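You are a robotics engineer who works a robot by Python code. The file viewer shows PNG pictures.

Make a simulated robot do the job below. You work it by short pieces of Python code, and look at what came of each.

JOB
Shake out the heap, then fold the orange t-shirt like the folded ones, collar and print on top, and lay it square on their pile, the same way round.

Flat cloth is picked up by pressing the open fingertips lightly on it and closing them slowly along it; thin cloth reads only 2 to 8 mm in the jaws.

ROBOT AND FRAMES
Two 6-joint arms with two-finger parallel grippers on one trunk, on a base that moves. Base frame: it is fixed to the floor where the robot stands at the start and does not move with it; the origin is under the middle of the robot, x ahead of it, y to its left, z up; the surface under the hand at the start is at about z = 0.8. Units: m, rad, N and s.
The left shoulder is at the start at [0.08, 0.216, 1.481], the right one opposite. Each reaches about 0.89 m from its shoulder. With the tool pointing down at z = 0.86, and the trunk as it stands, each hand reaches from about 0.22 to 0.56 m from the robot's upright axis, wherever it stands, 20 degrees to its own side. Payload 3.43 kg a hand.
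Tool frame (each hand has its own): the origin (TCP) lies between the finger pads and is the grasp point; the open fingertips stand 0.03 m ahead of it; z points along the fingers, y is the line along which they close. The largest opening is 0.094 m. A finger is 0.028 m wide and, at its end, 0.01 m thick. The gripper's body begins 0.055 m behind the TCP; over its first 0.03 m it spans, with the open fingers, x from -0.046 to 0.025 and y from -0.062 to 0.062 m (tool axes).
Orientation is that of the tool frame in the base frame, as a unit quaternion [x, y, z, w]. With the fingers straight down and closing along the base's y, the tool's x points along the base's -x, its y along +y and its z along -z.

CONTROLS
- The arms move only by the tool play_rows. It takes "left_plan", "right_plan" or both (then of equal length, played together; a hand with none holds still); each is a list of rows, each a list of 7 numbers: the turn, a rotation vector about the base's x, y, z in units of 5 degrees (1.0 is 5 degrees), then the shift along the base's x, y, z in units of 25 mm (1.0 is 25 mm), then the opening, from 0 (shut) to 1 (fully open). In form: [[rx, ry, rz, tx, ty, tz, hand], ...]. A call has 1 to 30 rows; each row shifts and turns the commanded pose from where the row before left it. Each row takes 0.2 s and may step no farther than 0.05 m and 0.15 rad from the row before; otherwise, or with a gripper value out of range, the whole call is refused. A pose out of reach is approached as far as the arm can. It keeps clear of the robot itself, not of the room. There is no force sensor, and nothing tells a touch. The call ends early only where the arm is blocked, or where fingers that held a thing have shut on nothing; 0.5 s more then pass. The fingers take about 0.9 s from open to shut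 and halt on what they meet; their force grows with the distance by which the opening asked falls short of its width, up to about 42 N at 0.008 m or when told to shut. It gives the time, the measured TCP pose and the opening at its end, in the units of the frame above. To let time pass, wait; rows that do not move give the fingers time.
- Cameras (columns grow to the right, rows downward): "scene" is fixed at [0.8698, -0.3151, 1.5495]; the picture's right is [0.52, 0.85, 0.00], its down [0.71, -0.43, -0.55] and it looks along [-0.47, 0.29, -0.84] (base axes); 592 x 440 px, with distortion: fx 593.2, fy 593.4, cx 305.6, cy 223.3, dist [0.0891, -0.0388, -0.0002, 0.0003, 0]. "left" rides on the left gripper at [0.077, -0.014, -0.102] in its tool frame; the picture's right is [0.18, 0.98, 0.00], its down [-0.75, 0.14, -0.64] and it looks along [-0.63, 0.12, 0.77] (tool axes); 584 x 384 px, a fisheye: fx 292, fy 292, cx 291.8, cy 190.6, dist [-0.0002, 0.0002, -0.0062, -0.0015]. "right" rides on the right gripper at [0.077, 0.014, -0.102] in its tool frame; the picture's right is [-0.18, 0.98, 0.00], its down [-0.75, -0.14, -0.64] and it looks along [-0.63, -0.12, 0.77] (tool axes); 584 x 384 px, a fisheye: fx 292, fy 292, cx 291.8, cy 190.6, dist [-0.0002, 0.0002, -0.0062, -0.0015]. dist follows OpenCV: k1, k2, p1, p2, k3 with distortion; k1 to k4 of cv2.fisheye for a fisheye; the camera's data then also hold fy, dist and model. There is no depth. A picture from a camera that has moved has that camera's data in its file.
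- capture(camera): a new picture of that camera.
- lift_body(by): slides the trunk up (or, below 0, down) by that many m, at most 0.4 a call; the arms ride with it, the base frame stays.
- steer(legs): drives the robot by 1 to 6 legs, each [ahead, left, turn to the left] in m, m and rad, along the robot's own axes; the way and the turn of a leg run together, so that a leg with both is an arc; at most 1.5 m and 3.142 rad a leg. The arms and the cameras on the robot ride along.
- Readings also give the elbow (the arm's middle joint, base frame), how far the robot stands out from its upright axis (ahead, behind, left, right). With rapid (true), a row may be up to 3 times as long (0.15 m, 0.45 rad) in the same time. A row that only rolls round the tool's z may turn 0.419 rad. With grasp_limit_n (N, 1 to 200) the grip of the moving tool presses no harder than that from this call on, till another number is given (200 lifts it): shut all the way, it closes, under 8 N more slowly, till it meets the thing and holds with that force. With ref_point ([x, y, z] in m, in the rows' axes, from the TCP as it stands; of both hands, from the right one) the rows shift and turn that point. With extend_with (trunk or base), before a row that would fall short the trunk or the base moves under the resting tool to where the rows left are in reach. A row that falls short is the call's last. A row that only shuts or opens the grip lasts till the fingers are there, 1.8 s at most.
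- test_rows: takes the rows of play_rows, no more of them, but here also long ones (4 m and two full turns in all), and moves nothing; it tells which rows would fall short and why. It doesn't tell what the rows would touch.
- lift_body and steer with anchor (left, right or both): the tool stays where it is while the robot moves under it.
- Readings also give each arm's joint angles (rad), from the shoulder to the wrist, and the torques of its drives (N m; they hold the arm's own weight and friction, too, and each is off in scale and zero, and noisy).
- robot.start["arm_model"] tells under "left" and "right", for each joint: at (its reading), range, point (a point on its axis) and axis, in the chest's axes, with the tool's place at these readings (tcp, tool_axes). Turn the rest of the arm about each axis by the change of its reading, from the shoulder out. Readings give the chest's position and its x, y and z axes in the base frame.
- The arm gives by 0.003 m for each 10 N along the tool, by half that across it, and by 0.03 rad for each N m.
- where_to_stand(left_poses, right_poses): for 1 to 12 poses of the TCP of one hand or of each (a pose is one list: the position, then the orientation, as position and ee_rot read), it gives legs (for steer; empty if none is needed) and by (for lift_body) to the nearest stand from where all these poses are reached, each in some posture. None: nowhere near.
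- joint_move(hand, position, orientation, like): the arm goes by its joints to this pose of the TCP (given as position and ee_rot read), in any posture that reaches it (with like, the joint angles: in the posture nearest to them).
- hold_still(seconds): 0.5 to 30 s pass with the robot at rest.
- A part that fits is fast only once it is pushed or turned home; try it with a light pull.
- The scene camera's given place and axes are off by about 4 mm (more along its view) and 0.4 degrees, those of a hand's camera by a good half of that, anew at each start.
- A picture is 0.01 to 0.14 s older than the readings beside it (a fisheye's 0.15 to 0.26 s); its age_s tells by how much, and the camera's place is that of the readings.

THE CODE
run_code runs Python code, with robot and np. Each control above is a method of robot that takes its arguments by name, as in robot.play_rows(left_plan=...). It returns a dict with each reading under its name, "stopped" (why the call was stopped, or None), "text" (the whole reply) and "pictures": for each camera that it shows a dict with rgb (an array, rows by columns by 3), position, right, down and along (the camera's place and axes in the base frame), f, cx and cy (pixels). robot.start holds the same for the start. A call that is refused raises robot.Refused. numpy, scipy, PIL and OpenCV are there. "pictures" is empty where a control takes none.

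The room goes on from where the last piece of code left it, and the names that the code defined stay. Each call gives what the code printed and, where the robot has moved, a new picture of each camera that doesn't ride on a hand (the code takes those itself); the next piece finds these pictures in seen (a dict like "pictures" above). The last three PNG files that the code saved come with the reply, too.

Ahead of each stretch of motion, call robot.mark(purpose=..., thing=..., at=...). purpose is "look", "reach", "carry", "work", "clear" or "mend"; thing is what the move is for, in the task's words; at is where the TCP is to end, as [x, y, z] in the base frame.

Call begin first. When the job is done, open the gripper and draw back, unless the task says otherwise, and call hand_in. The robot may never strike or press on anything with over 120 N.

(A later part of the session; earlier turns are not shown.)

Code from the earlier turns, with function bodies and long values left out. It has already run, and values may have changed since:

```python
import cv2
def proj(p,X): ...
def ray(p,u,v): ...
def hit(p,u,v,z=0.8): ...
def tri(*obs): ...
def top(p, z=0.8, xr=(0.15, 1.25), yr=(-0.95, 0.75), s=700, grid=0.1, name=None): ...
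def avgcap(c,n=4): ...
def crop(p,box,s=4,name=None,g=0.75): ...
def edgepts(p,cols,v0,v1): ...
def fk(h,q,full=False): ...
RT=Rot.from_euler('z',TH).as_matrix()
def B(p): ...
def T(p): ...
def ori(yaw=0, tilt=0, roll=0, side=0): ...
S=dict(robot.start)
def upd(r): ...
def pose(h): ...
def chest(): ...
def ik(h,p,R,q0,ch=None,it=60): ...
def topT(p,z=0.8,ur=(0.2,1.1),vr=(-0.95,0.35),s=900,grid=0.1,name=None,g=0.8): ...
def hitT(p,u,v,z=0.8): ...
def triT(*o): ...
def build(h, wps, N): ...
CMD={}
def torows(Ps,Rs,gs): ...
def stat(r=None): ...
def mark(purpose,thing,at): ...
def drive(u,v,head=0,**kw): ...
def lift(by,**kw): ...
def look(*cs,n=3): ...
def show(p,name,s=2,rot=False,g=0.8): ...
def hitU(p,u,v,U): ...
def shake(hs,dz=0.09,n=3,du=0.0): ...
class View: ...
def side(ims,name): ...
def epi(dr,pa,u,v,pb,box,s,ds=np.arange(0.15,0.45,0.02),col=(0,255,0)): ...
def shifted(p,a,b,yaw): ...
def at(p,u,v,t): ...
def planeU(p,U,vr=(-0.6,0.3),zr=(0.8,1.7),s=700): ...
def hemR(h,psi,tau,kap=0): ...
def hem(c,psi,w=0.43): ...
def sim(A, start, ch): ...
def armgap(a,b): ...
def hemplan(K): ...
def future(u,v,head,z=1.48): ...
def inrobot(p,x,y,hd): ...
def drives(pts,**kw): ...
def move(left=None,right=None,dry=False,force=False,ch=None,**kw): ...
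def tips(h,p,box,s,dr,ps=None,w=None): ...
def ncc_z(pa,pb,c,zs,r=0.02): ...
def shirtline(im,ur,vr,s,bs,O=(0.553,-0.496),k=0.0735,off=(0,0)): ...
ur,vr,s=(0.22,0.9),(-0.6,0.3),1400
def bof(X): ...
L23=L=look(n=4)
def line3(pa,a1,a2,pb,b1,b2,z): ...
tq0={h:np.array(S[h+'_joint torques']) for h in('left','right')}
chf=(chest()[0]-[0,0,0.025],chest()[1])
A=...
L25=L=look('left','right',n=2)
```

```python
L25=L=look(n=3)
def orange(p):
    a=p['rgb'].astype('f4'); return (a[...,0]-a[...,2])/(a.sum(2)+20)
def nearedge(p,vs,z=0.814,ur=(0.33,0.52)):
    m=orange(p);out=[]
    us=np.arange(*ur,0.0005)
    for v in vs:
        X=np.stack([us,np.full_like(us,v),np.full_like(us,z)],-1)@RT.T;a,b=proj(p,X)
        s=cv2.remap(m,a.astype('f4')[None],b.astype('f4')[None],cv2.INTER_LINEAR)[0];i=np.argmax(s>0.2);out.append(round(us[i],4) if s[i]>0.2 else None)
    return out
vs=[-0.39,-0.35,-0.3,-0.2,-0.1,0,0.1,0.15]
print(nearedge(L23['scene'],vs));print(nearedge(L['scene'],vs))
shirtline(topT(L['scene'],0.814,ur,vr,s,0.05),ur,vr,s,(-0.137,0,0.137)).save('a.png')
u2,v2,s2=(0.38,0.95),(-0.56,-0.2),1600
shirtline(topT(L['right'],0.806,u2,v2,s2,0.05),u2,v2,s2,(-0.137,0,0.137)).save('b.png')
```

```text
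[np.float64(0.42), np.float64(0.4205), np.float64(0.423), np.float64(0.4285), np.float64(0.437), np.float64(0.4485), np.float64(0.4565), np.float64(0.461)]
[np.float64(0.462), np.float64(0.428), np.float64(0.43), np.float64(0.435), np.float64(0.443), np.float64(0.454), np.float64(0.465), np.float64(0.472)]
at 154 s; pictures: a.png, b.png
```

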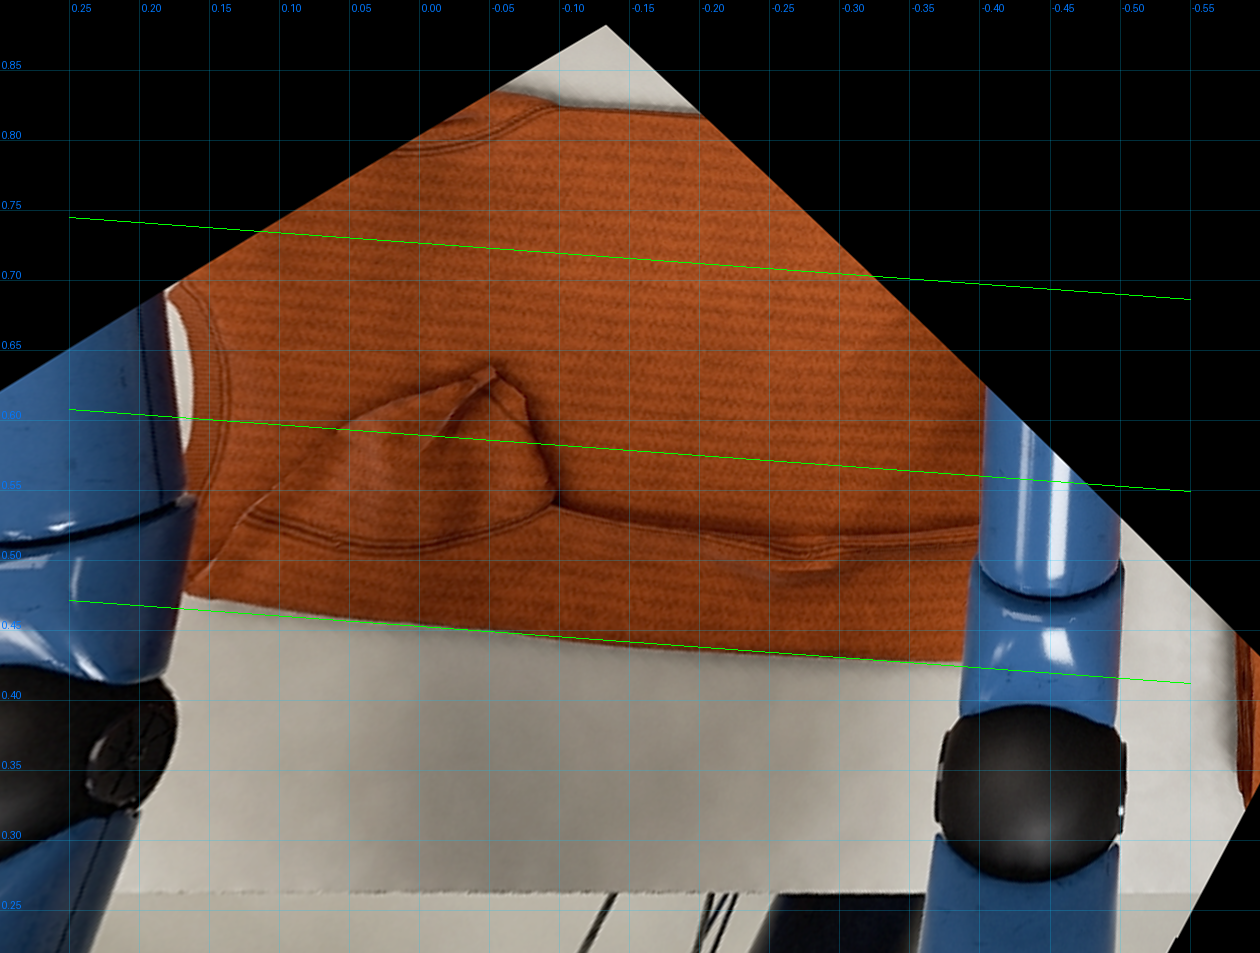

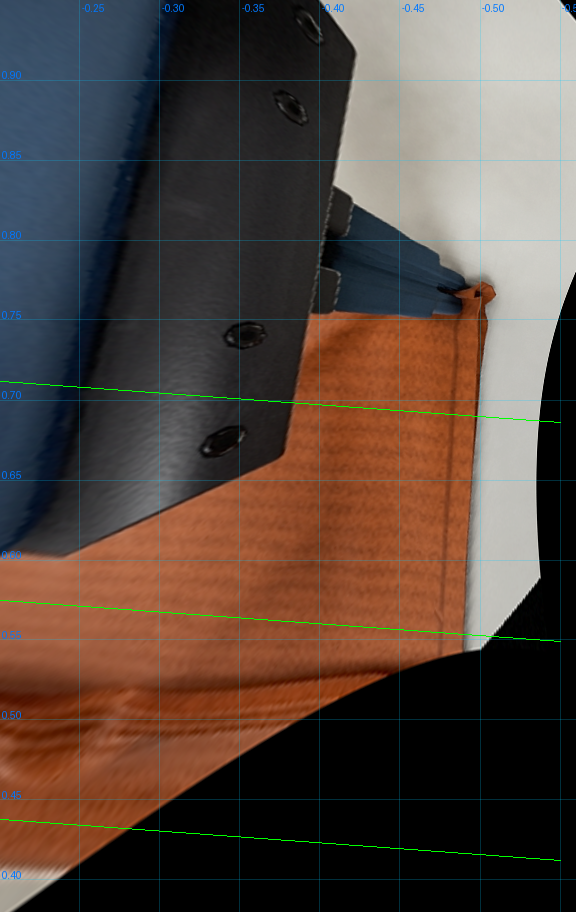

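```python
def tipw(n,tip,R,g=None): return (n,np.array(tip)-0.03*R[:,2],R,g)
O2=(0.5605,-0.496);k2=0.0755
mark('work','fold the far side of the orange t-shirt',[0.625,0.043,0.86])
A=dict(left=[tipw(3,[0.808,0.031,0.852],ori(0,12,-106)),tipw(6,[0.767,0.034,0.882],ori(0,20,-97)),tipw(9,[0.715,0.038,0.885],ori(0,28,-89)),tipw(12,[0.668,0.041,0.862],ori(0,35,-81)),tipw(14,[0.642,0.043,0.84],ori(0,38,-77))],
       right=[tipw(3,[0.748,-0.475,0.834],ori(0,5,86)),tipw(6,[0.72,-0.473,0.855],ori(0,15,86)),tipw(9,[0.685,-0.47,0.856],ori(0,24,86)),tipw(12,[0.652,-0.468,0.84],ori(0,32,86)),tipw(14,[0.634,-0.467,0.822],ori(0,35,86))])
move(**A)
L26=L=look(n=3)
shirtline(topT(L['scene'],0.812,ur,vr,s,0.05),ur,vr,s,(-0.137,0,0.137),O2,k2).save('a.png')
side([crop(L['left'],(50,0,550,300),1.6,None,0.7),crop(L['right'],(50,0,550,300),1.6,None,0.7)],'b.png')
u2,v2,s2=(0.38,0.85),(-0.56,-0.2),1600;v3=(-0.2,0.25)
side([shirtline(topT(L['left'],0.812,u2,v3,s2,0.05),u2,v3,s2,(-0.137,0,0.137),O2,k2),shirtline(topT(L['right'],0.81,u2,v2,s2,0.05),u2,v2,s2,(-0.137,0,0.137),O2,k2)],'c.png')
```

```text
left N 14 step 0.020 rot 0.070 ikerr 0.0002@1 elbowz 0.90 q5 1.81 q [ 0.17 -0.08  0.    2.18  0.1  -1.44 -1.48]
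right N 14 step 0.014 rot 0.058 ikerr 0.0000@1 elbowz 0.90 q5 1.90 q [ 0.09 -0.08  0.    2.15  0.06 -1.45 -1.59]
arm gap 0.431
left [0.6246 0.0428 0.8624] z [ 0.62 -0.   -0.79] y [0.77 0.22 0.6 ] grip 0.0075
right [ 0.6173 -0.4672  0.8457] z [ 0.57 -0.   -0.82] y [-0.82  0.07 -0.57] grip 0.0027
t 157.7 chest [ 0.119 -0.221  1.261]
at 158 s; pictures: scene, a.png, b.png, c.png
```

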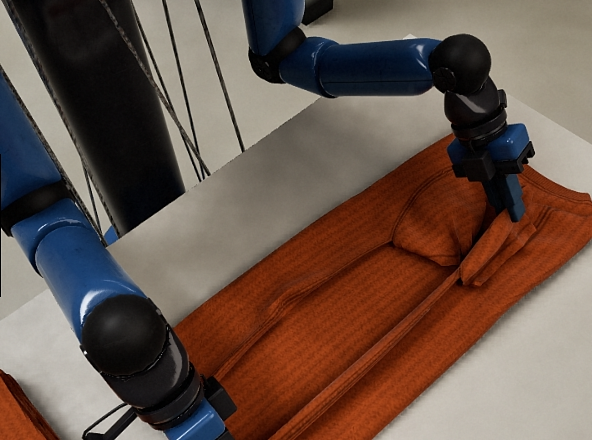

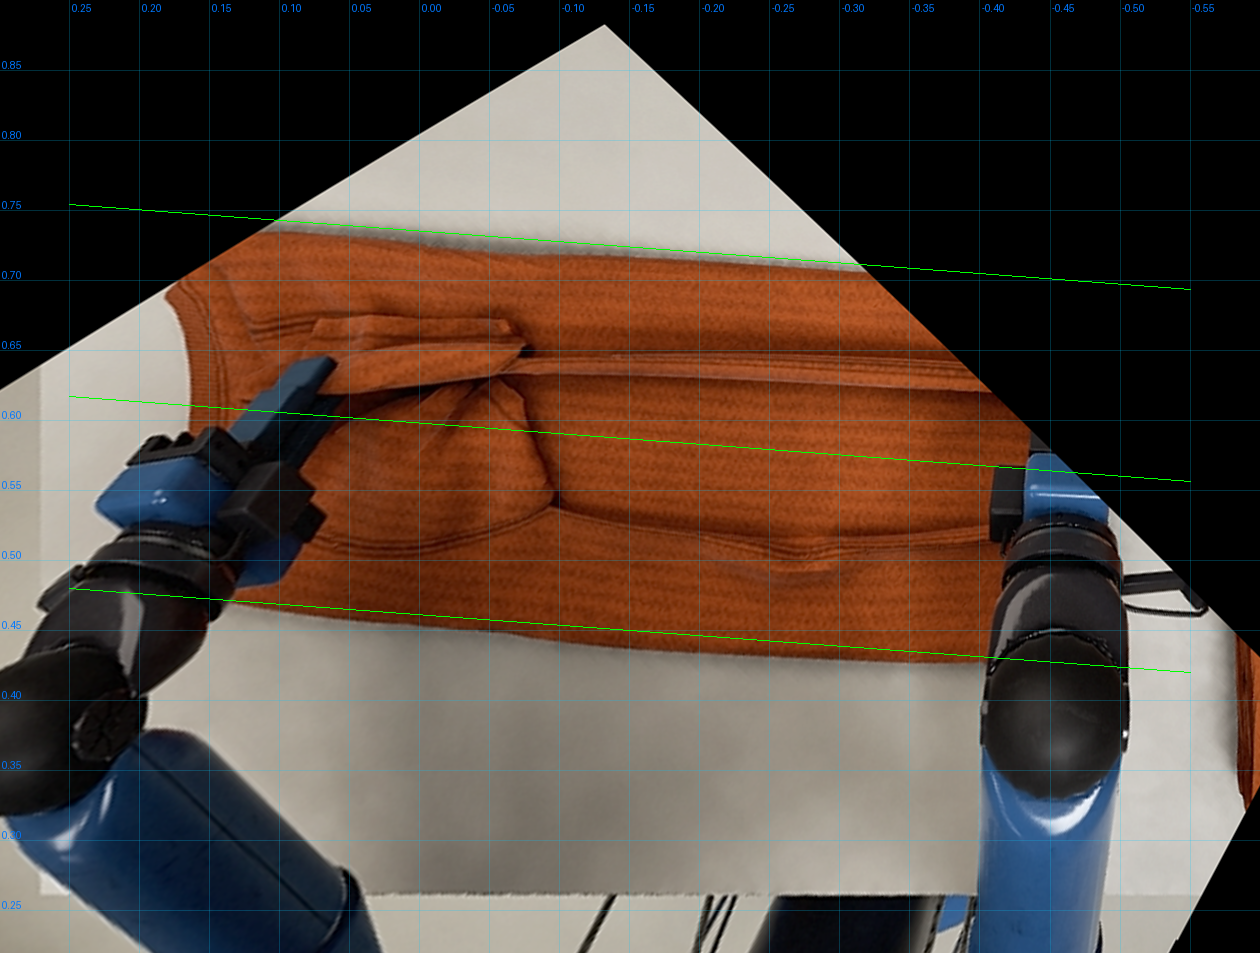

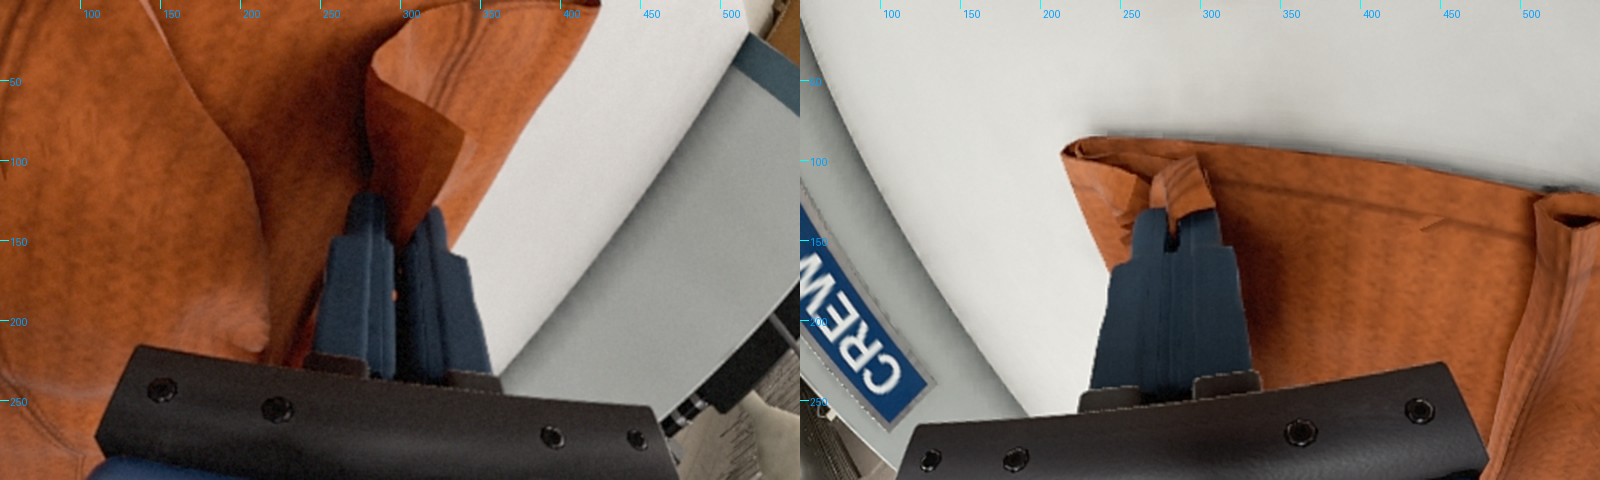

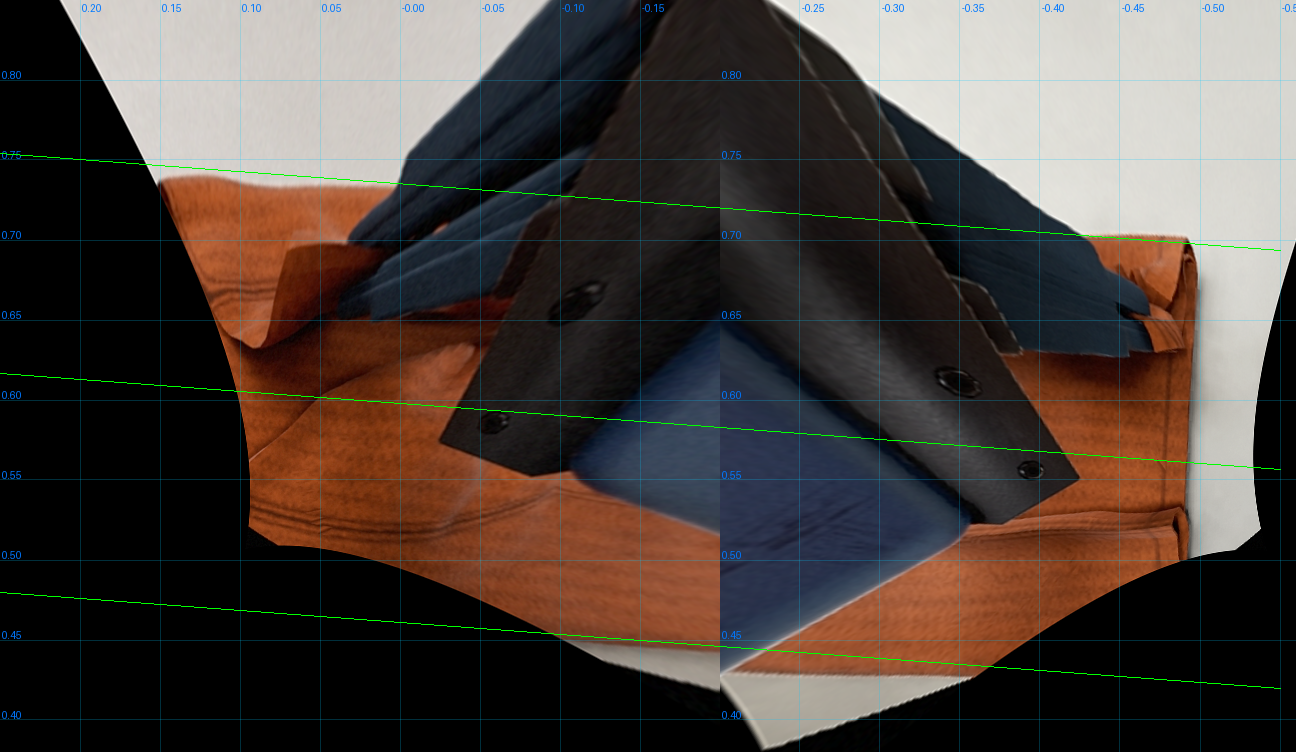

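```python
mark('clear','orange t-shirt',[0.58,0.045,0.90])
move(left=[(1,None,None,0.3),(3,[0.622,0.043,0.865]),(6,[0.585,0.046,0.872]),(8,[0.575,0.05,0.905],ori(0,38,-77))],
     right=[(1,None,None,0.3),(3,[0.615,-0.467,0.849]),(6,[0.578,-0.465,0.853]),(8,[0.57,-0.47,0.89],ori(0,35,86))])
r=lift(0.13)
L27=L=look(n=3)
shirtline(topT(L['scene'],0.814,ur,vr,s,0.05),ur,vr,s,(-0.137,0,0.137),O2,k2).save('a.png')
show(L['left'],'b.png',g=0.7);show(L['right'],'c.png',g=0.7)
```

```text
left N 8 step 0.021 rot 0.000 ikerr 0.0001@4 elbowz 0.90 q5 1.59 q [ 0.23 -0.14  0.    2.39  0.14 -1.59 -1.52]
right N 8 step 0.025 rot 0.000 ikerr 0.0002@6 elbowz 0.90 q5 1.61 q [ 0.12 -0.15  0.    2.37  0.07 -1.61 -1.6 ]
arm gap 0.423
left [0.576  0.0499 0.9044] z [ 0.62 -0.   -0.79] y [0.77 0.22 0.6 ] grip 0.0285
right [ 0.57   -0.4696  0.8889] z [ 0.57 -0.   -0.82] y [-0.82  0.07 -0.57] grip 0.0288
t 164.6 chest [ 0.118 -0.221  1.261]
left [0.5754 0.0498 1.0335] z [ 0.62 -0.   -0.79] y [0.77 0.22 0.6 ] grip 0.0285
right [ 0.57   -0.4704  1.018 ] z [ 0.57 -0.   -0.82] y [-0.82  0.07 -0.57] grip 0.0288
t 166.8 chest [ 0.118 -0.221  1.39 ]
at 167 s; pictures: scene, a.png, b.png, c.png
```

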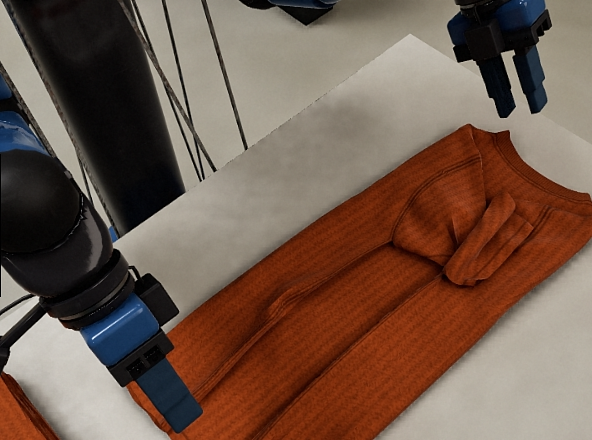

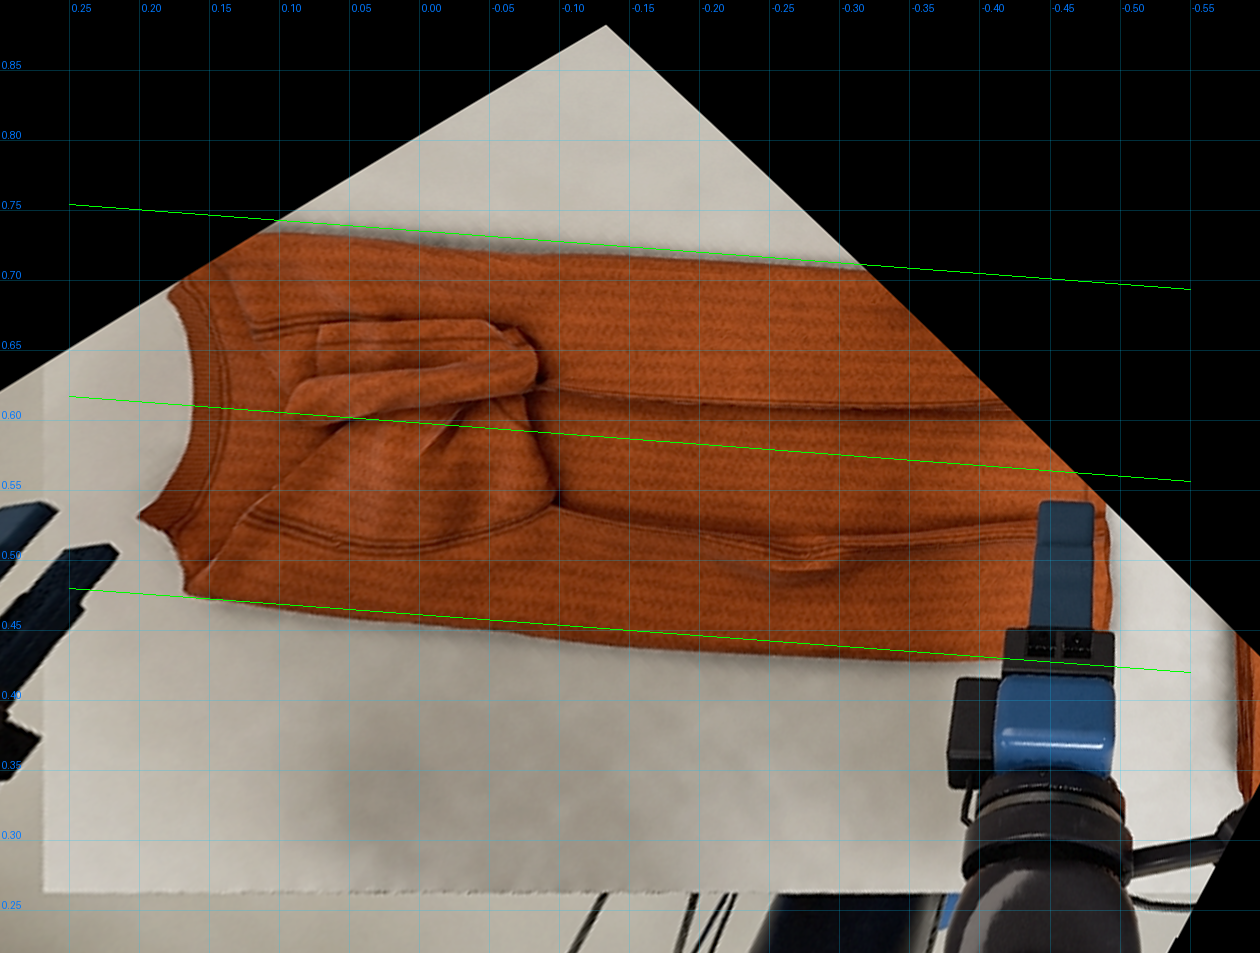

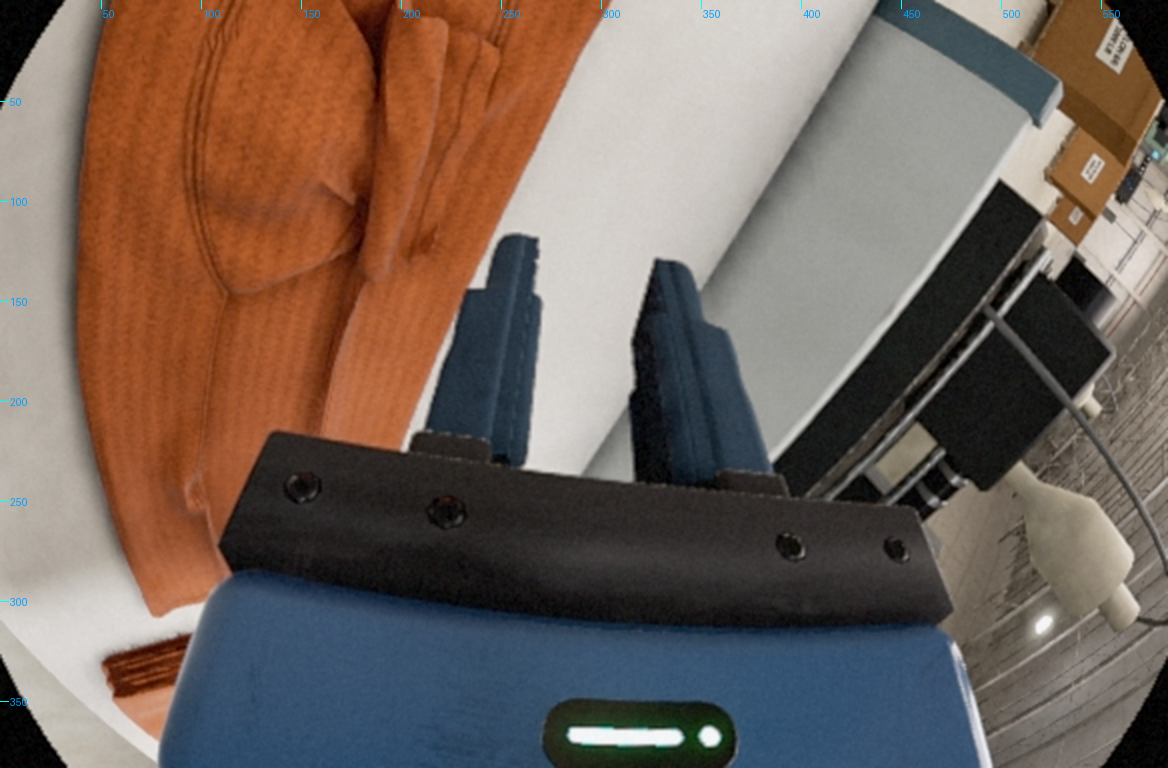

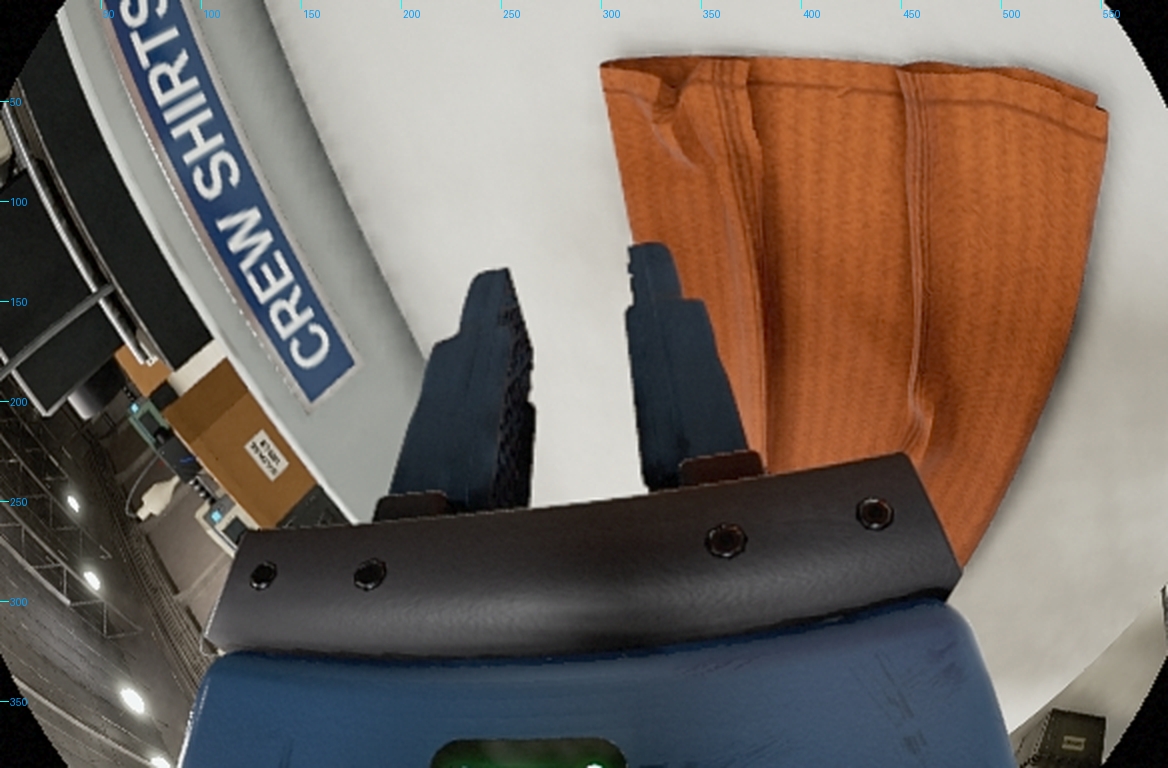

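```python
L27=L=look(n=5)
side([crop(L['scene'],(380,150,570,310),4.5,None,0.55),crop(L['left'],(100,0,270,160),4.5,None,0.7)],'a.png')
print('hem top corner',triT((L['scene'],536,228),(L['left'],249,24)))
print('roll top',triT((L['scene'],512,194),(L['left'],221,10)))
print('roll bottom',triT((L['scene'],458,286),(L['left'],188,140)))
print('hem bottom',triT((L['scene'],490,277),(L['left'],216,124)))
for c in[(0.625,0.05),(0.63,0.0),(0.635,-0.04),(0.665,0.03),(0.56,0.02),(0.55,-0.04),(0.50,0.0),(0.69,-0.05)]: print(c,ncc_z(L['scene'],L['left'],c,np.arange(0.80,0.88,0.001),0.016))
```

```text
hem top corner (array([0.6715, 0.0669, 0.8205]), array([0.0014, 0.0014]))
roll top (array([0.619 , 0.0777, 0.8423]), array([0.0015, 0.0015]))
roll bottom (array([ 0.6471, -0.0899,  0.8187]), array([0.0071, 0.0071]))
hem bottom (array([ 0.6716, -0.0569,  0.8334]), array([0.0066, 0.0066]))
(0.625, 0.05) (np.float64(0.833), 0.7)
(0.63, 0.0) (np.float64(0.836), 0.59)
(0.635, -0.04) (np.float64(0.84), 0.45)
(0.665, 0.03) (np.float64(0.824), 0.45)
(0.56, 0.02) (np.float64(0.803), 0.35)
(0.55, -0.04) (np.float64(0.81), 0.48)
(0.5, 0.0) (np.float64(0.835), 0.45)
(0.69, -0.05) (np.float64(0.873), 0.54)
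at 167 s; pictures: a.png
```

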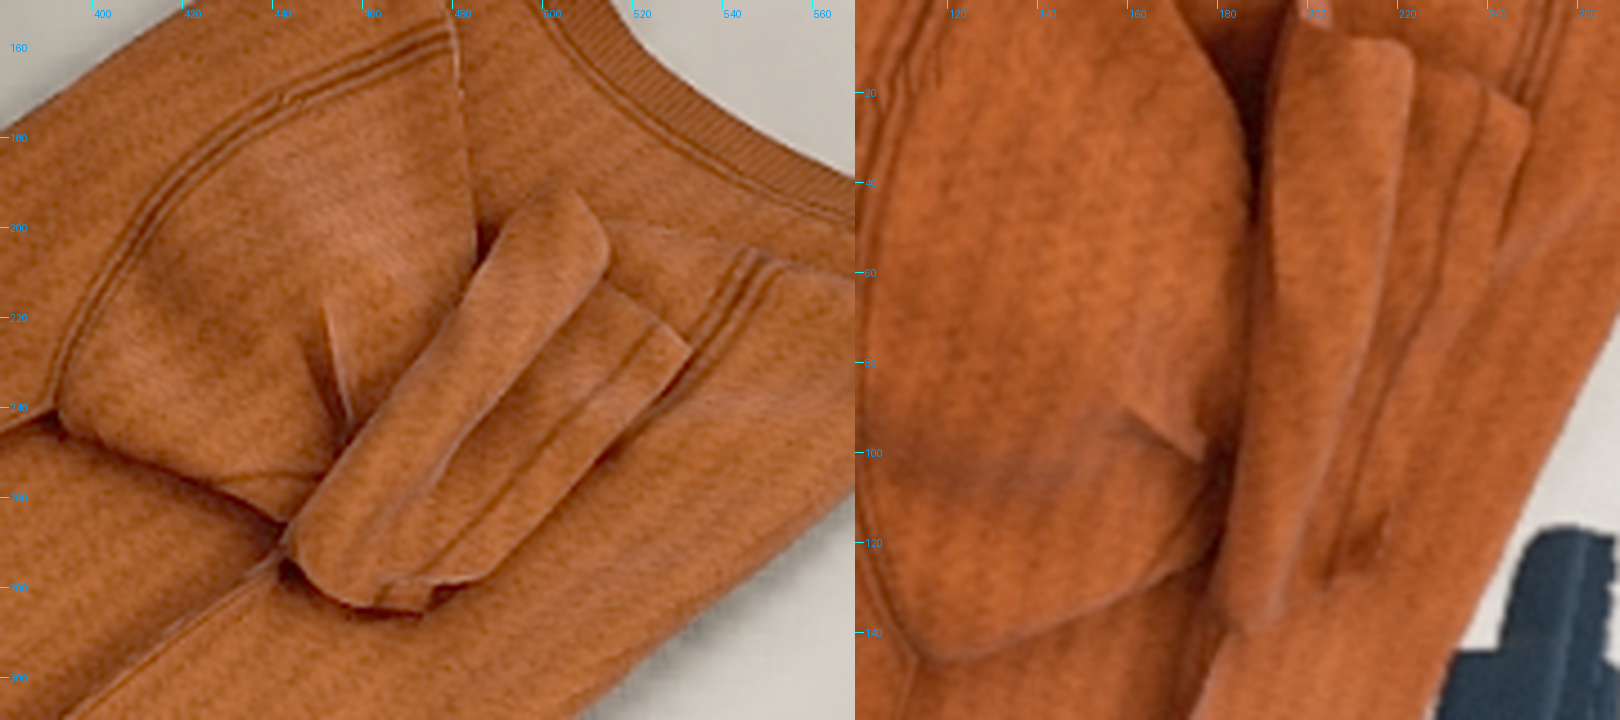

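```python
mark('reach','far sleeve of the orange t-shirt',[0.667,0.028,0.85])
move(left=[(6,[0.655,0.03,0.93],ori(0,6,-86)),(9,[0.668,0.028,0.878],ori(0,-8,-90),0.34)])
L28=L=look('left','scene',n=3)
im=crop(L['left'],(150,0,450,260),4,None,0.7);im.save('a.png')
topT(L['left'],0.822,(0.58,0.74),(-0.10,0.12),4000,0.02,'b.png')
```

```text
left N 9 step 0.026 rot 0.097 ikerr 0.0000@9 elbowz 1.03 q5 1.86 q [ 0.07  0.41  0.    1.3  -0.01 -1.85 -1.64]
left [0.6678 0.028  0.878 ] z [-0.14  0.   -0.99] y [ 0.99 -0.   -0.14] grip 0.0315
right [ 0.5703 -0.4697  1.0187] z [ 0.57 -0.   -0.82] y [-0.82  0.07 -0.57] grip 0.0288
t 169.1 chest [ 0.118 -0.221  1.39 ]
at 169 s; pictures: scene, a.png, b.png
```

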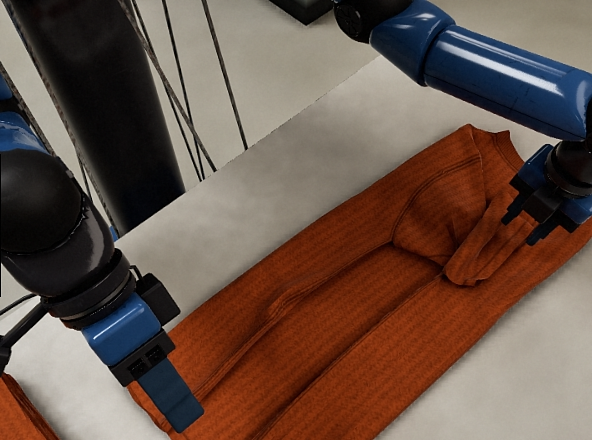

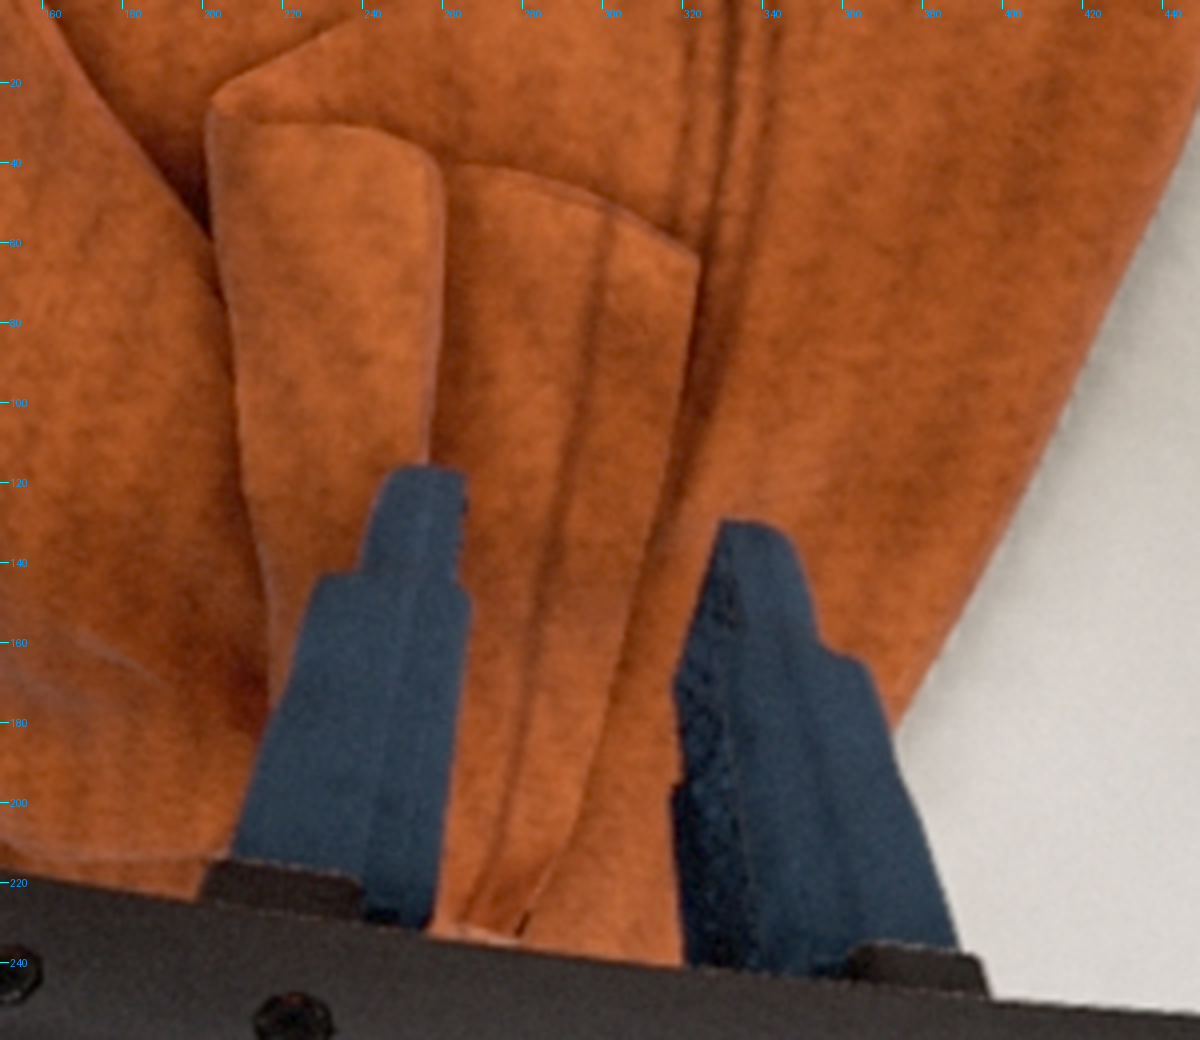

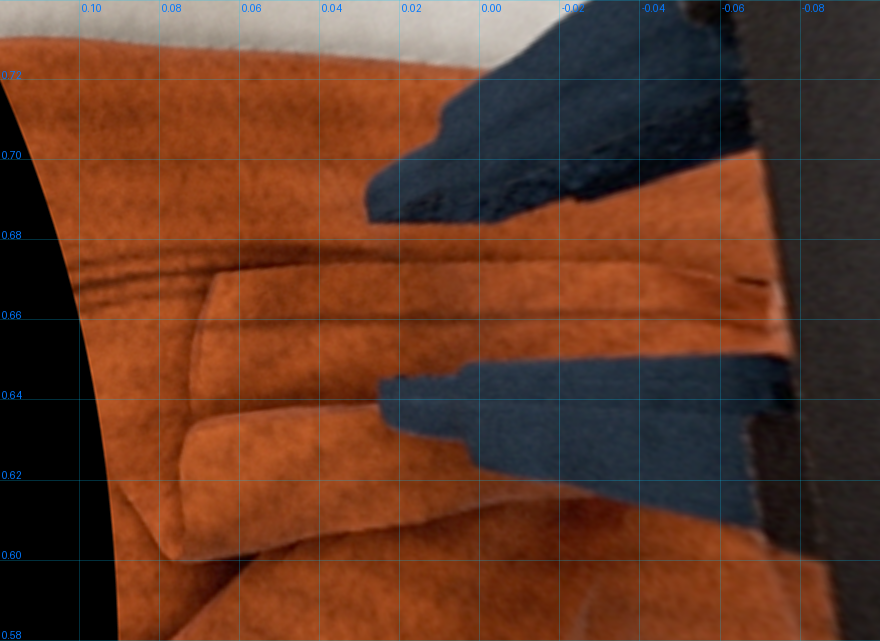

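```python
print(triT((L27['left'],249,24),(L28['left'],324,64.5)))
move(left=[(3,[0.668,0.028,0.845],None,0.34),(4,[0.668,0.028,0.845],None,0.34),(5,[0.668,0.028,0.845]),(8,None,None,0.0),(9,[0.659,0.028,0.846]),(10,None,None,0.0)])
print((pose('left')[0]-CMD['left'][0]).round(4))
mark('work','lay the far sleeve of the orange t-shirt flat',[0.54,0.02,0.865])
move(left=[tipw(4,[0.635,0.027,0.862],ori(0,4,-88))])
L29=L=look('left','scene',n=2)
side([crop(L['left'],(100,0,500,260),2.2,None,0.7),crop(L['scene'],(380,120,592,320),3,None,0.55)],'a.png')
```

```text
(array([0.6716, 0.0654, 0.8185]), array([0.0004, 0.0004]))
left N 10 step 0.017 rot 0.000 ikerr 0.0000@3 elbowz 1.07 q5 1.80 q [ 0.08  0.38  0.    1.24 -0.01 -1.77 -1.64]
left [0.6594 0.0284 0.8464] z [-0.14 -0.   -0.99] y [ 0.99 -0.   -0.14] grip 0.002
right [ 0.5703 -0.4697  1.0188] z [ 0.57 -0.   -0.82] y [-0.82  0.07 -0.57] grip 0.0288
t 172.2 chest [ 0.118 -0.221  1.39 ]
[0.0004 0.0004 0.0004]
left N 4 step 0.013 rot 0.053 ikerr 0.0000@1 elbowz 1.04 q5 1.79 q [ 0.08  0.19  0.    1.67  0.01 -1.79 -1.61]
left [0.6328 0.0266 0.8931] z [ 0.07 -0.   -1.  ] y [1.   0.04 0.07] grip 0.002
right [ 0.5703 -0.4697  1.0188] z [ 0.57 -0.   -0.82] y [-0.82  0.07 -0.57] grip 0.0288
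t 173.6 chest [ 0.118 -0.221  1.39 ]
at 174 s; pictures: scene, a.png
```

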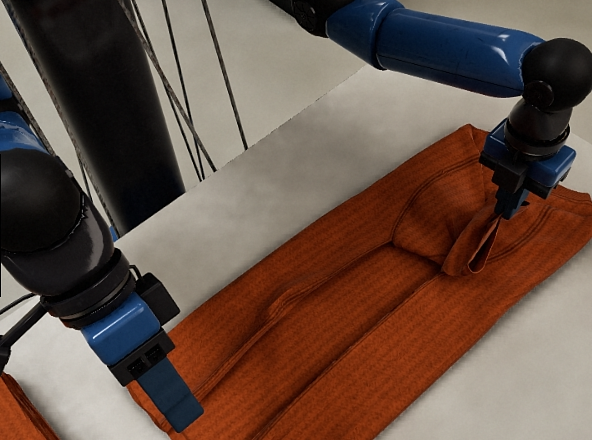

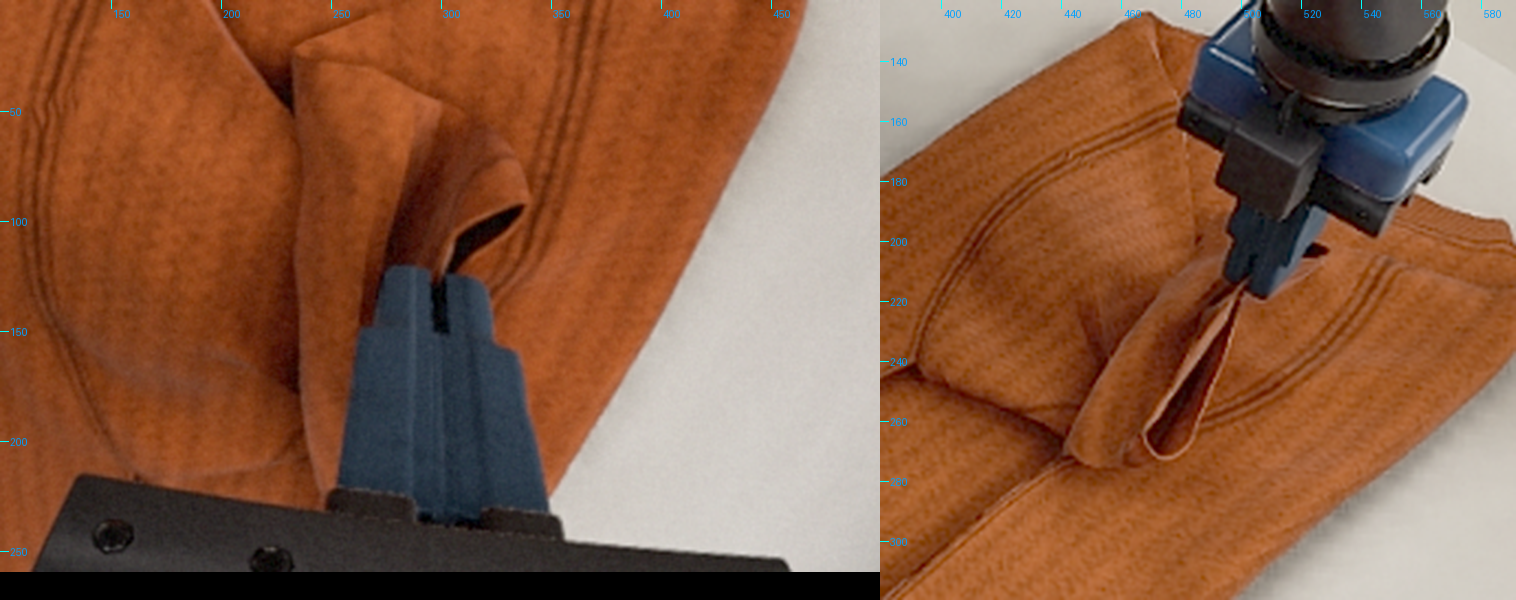

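```python
move(left=[tipw(3,[0.595,0.023,0.877],ori(0,18,-83)),tipw(7,[0.545,0.017,0.848],ori(0,36,-74))])
L30=L=look('left','scene',n=2)
shirtline(topT(L['scene'],0.814,(0.4,0.8),(-0.25,0.25),2200,0.05),(0.4,0.8),(-0.25,0.25),2200,(-0.137,0,0.137),O2,k2).save('b.png')
crop(L['left'],(50,0,550,280),2.2,'a.png',0.7)
```

```text
left N 7 step 0.020 rot 0.088 ikerr 0.0000@1 elbowz 1.03 q5 1.75 q [ 0.12 -0.41  0.    2.08  0.07 -1.05 -1.42]
left [0.5268 0.0171 0.8728] z [ 0.59 -0.   -0.81] y [0.78 0.28 0.57] grip 0.002
right [ 0.5702 -0.4696  1.0188] z [ 0.57 -0.   -0.82] y [-0.82  0.07 -0.57] grip 0.0288
t 176.2 chest [ 0.118 -0.221  1.39 ]
at 176 s; pictures: scene, b.png, a.png
```

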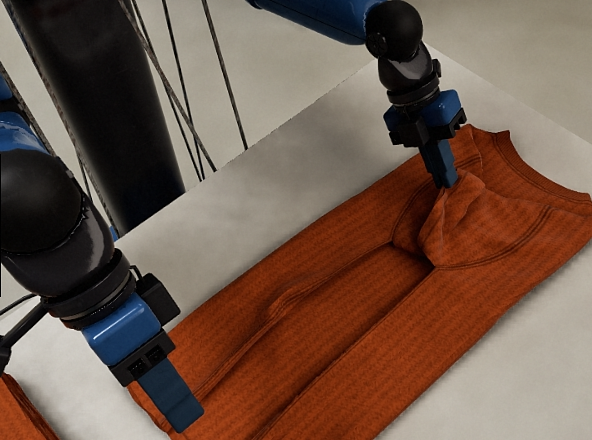

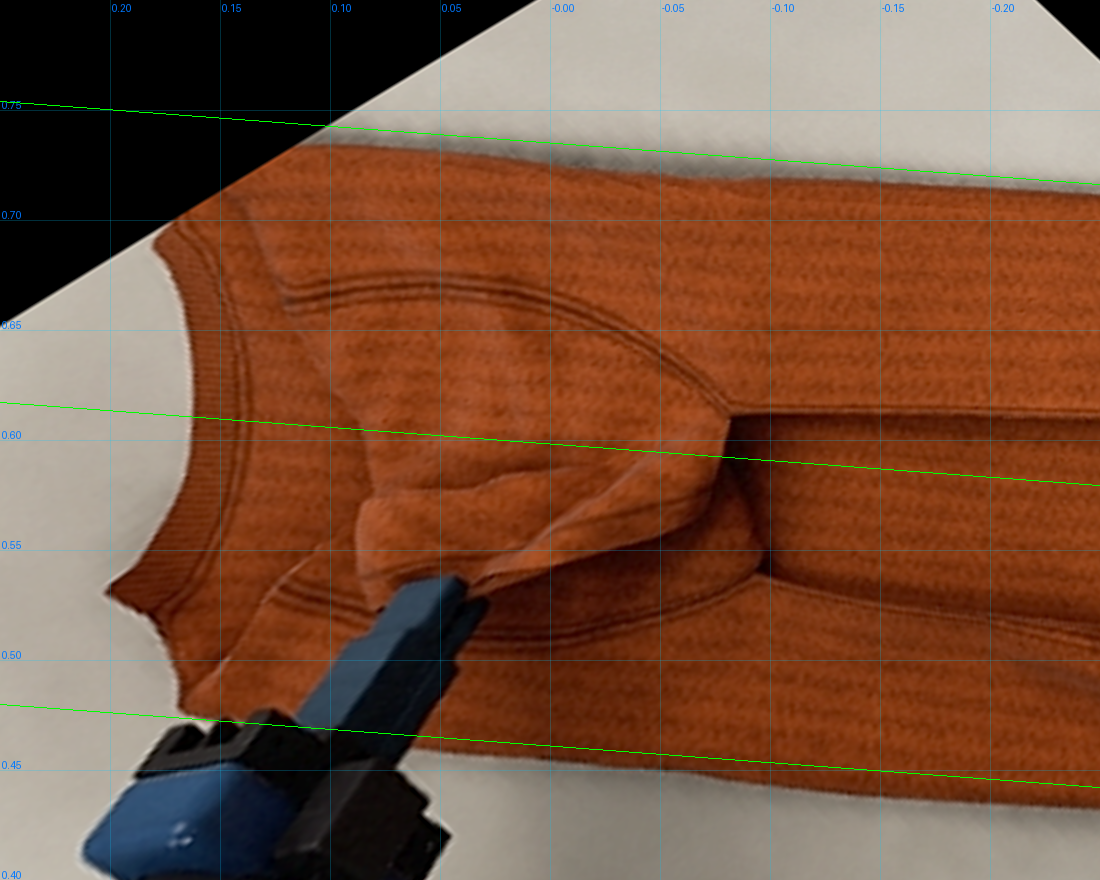

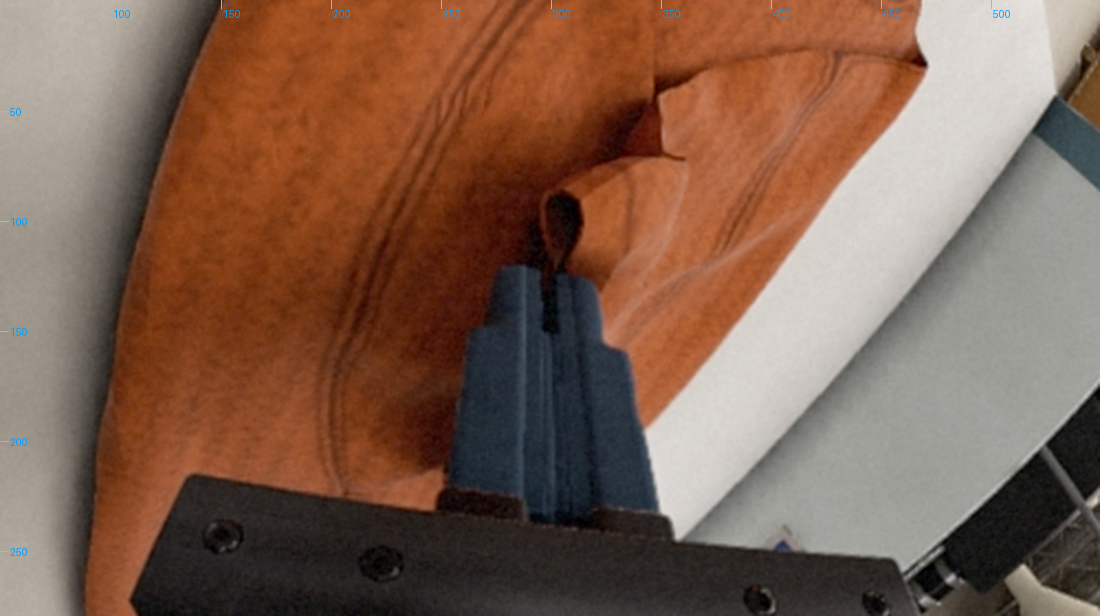

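```python
move(left=[tipw(3,[0.517,-0.003,0.838],ori(0,38,-66))])
L31=L=look('left','scene',n=1)
mark('clear','orange t-shirt',[0.47,0.02,0.93])
move(left=[(1,None,None,0.25),(3,CMD['left'][0]+[-0.002,0,0.002],ori(0,38,-66)),(5,CMD['left'][0]+[-0.022,0,0.018]),(10,[0.47,0.06,0.945],ori(0,18,-30),0.5)])
L32=L=look('left','scene',n=2)
shirtline(topT(L['scene'],0.814,(0.4,0.8),(-0.25,0.25),2200,0.05),(0.4,0.8),(-0.25,0.25),2200,(-0.137,0,0.137),O2,k2).save('b.png')
show(L['left'],'a.png',g=0.7)
```

```text
left N 3 step 0.012 rot 0.048 ikerr 0.0000@3 elbowz 1.05 q5 1.01 q [ 0.02 -0.51  0.    2.1   0.01 -0.92 -1.17]
left [ 0.4984 -0.0031  0.863 ] z [ 0.61  0.   -0.79] y [0.72 0.41 0.56] grip 0.002
right [ 0.5704 -0.4697  1.0187] z [ 0.57 -0.   -0.82] y [-0.82  0.07 -0.57] grip 0.0288
t 177.5 chest [ 0.119 -0.221  1.39 ]
left N 10 step 0.026 rot 0.102 ikerr 0.0000@4 elbowz 1.04 q5 1.72 q [ 0.31 -0.34  0.    2.36  0.09 -1.72 -0.8 ]
left [0.4696 0.0606 0.946 ] z [ 0.31 -0.   -0.95] y [0.48 0.86 0.15] grip 0.047
right [ 0.5701 -0.4696  1.0188] z [ 0.57 -0.   -0.82] y [-0.82  0.07 -0.57] grip 0.0288
t 180.8 chest [ 0.118 -0.221  1.39 ]
at 181 s; pictures: scene, b.png, a.png
```

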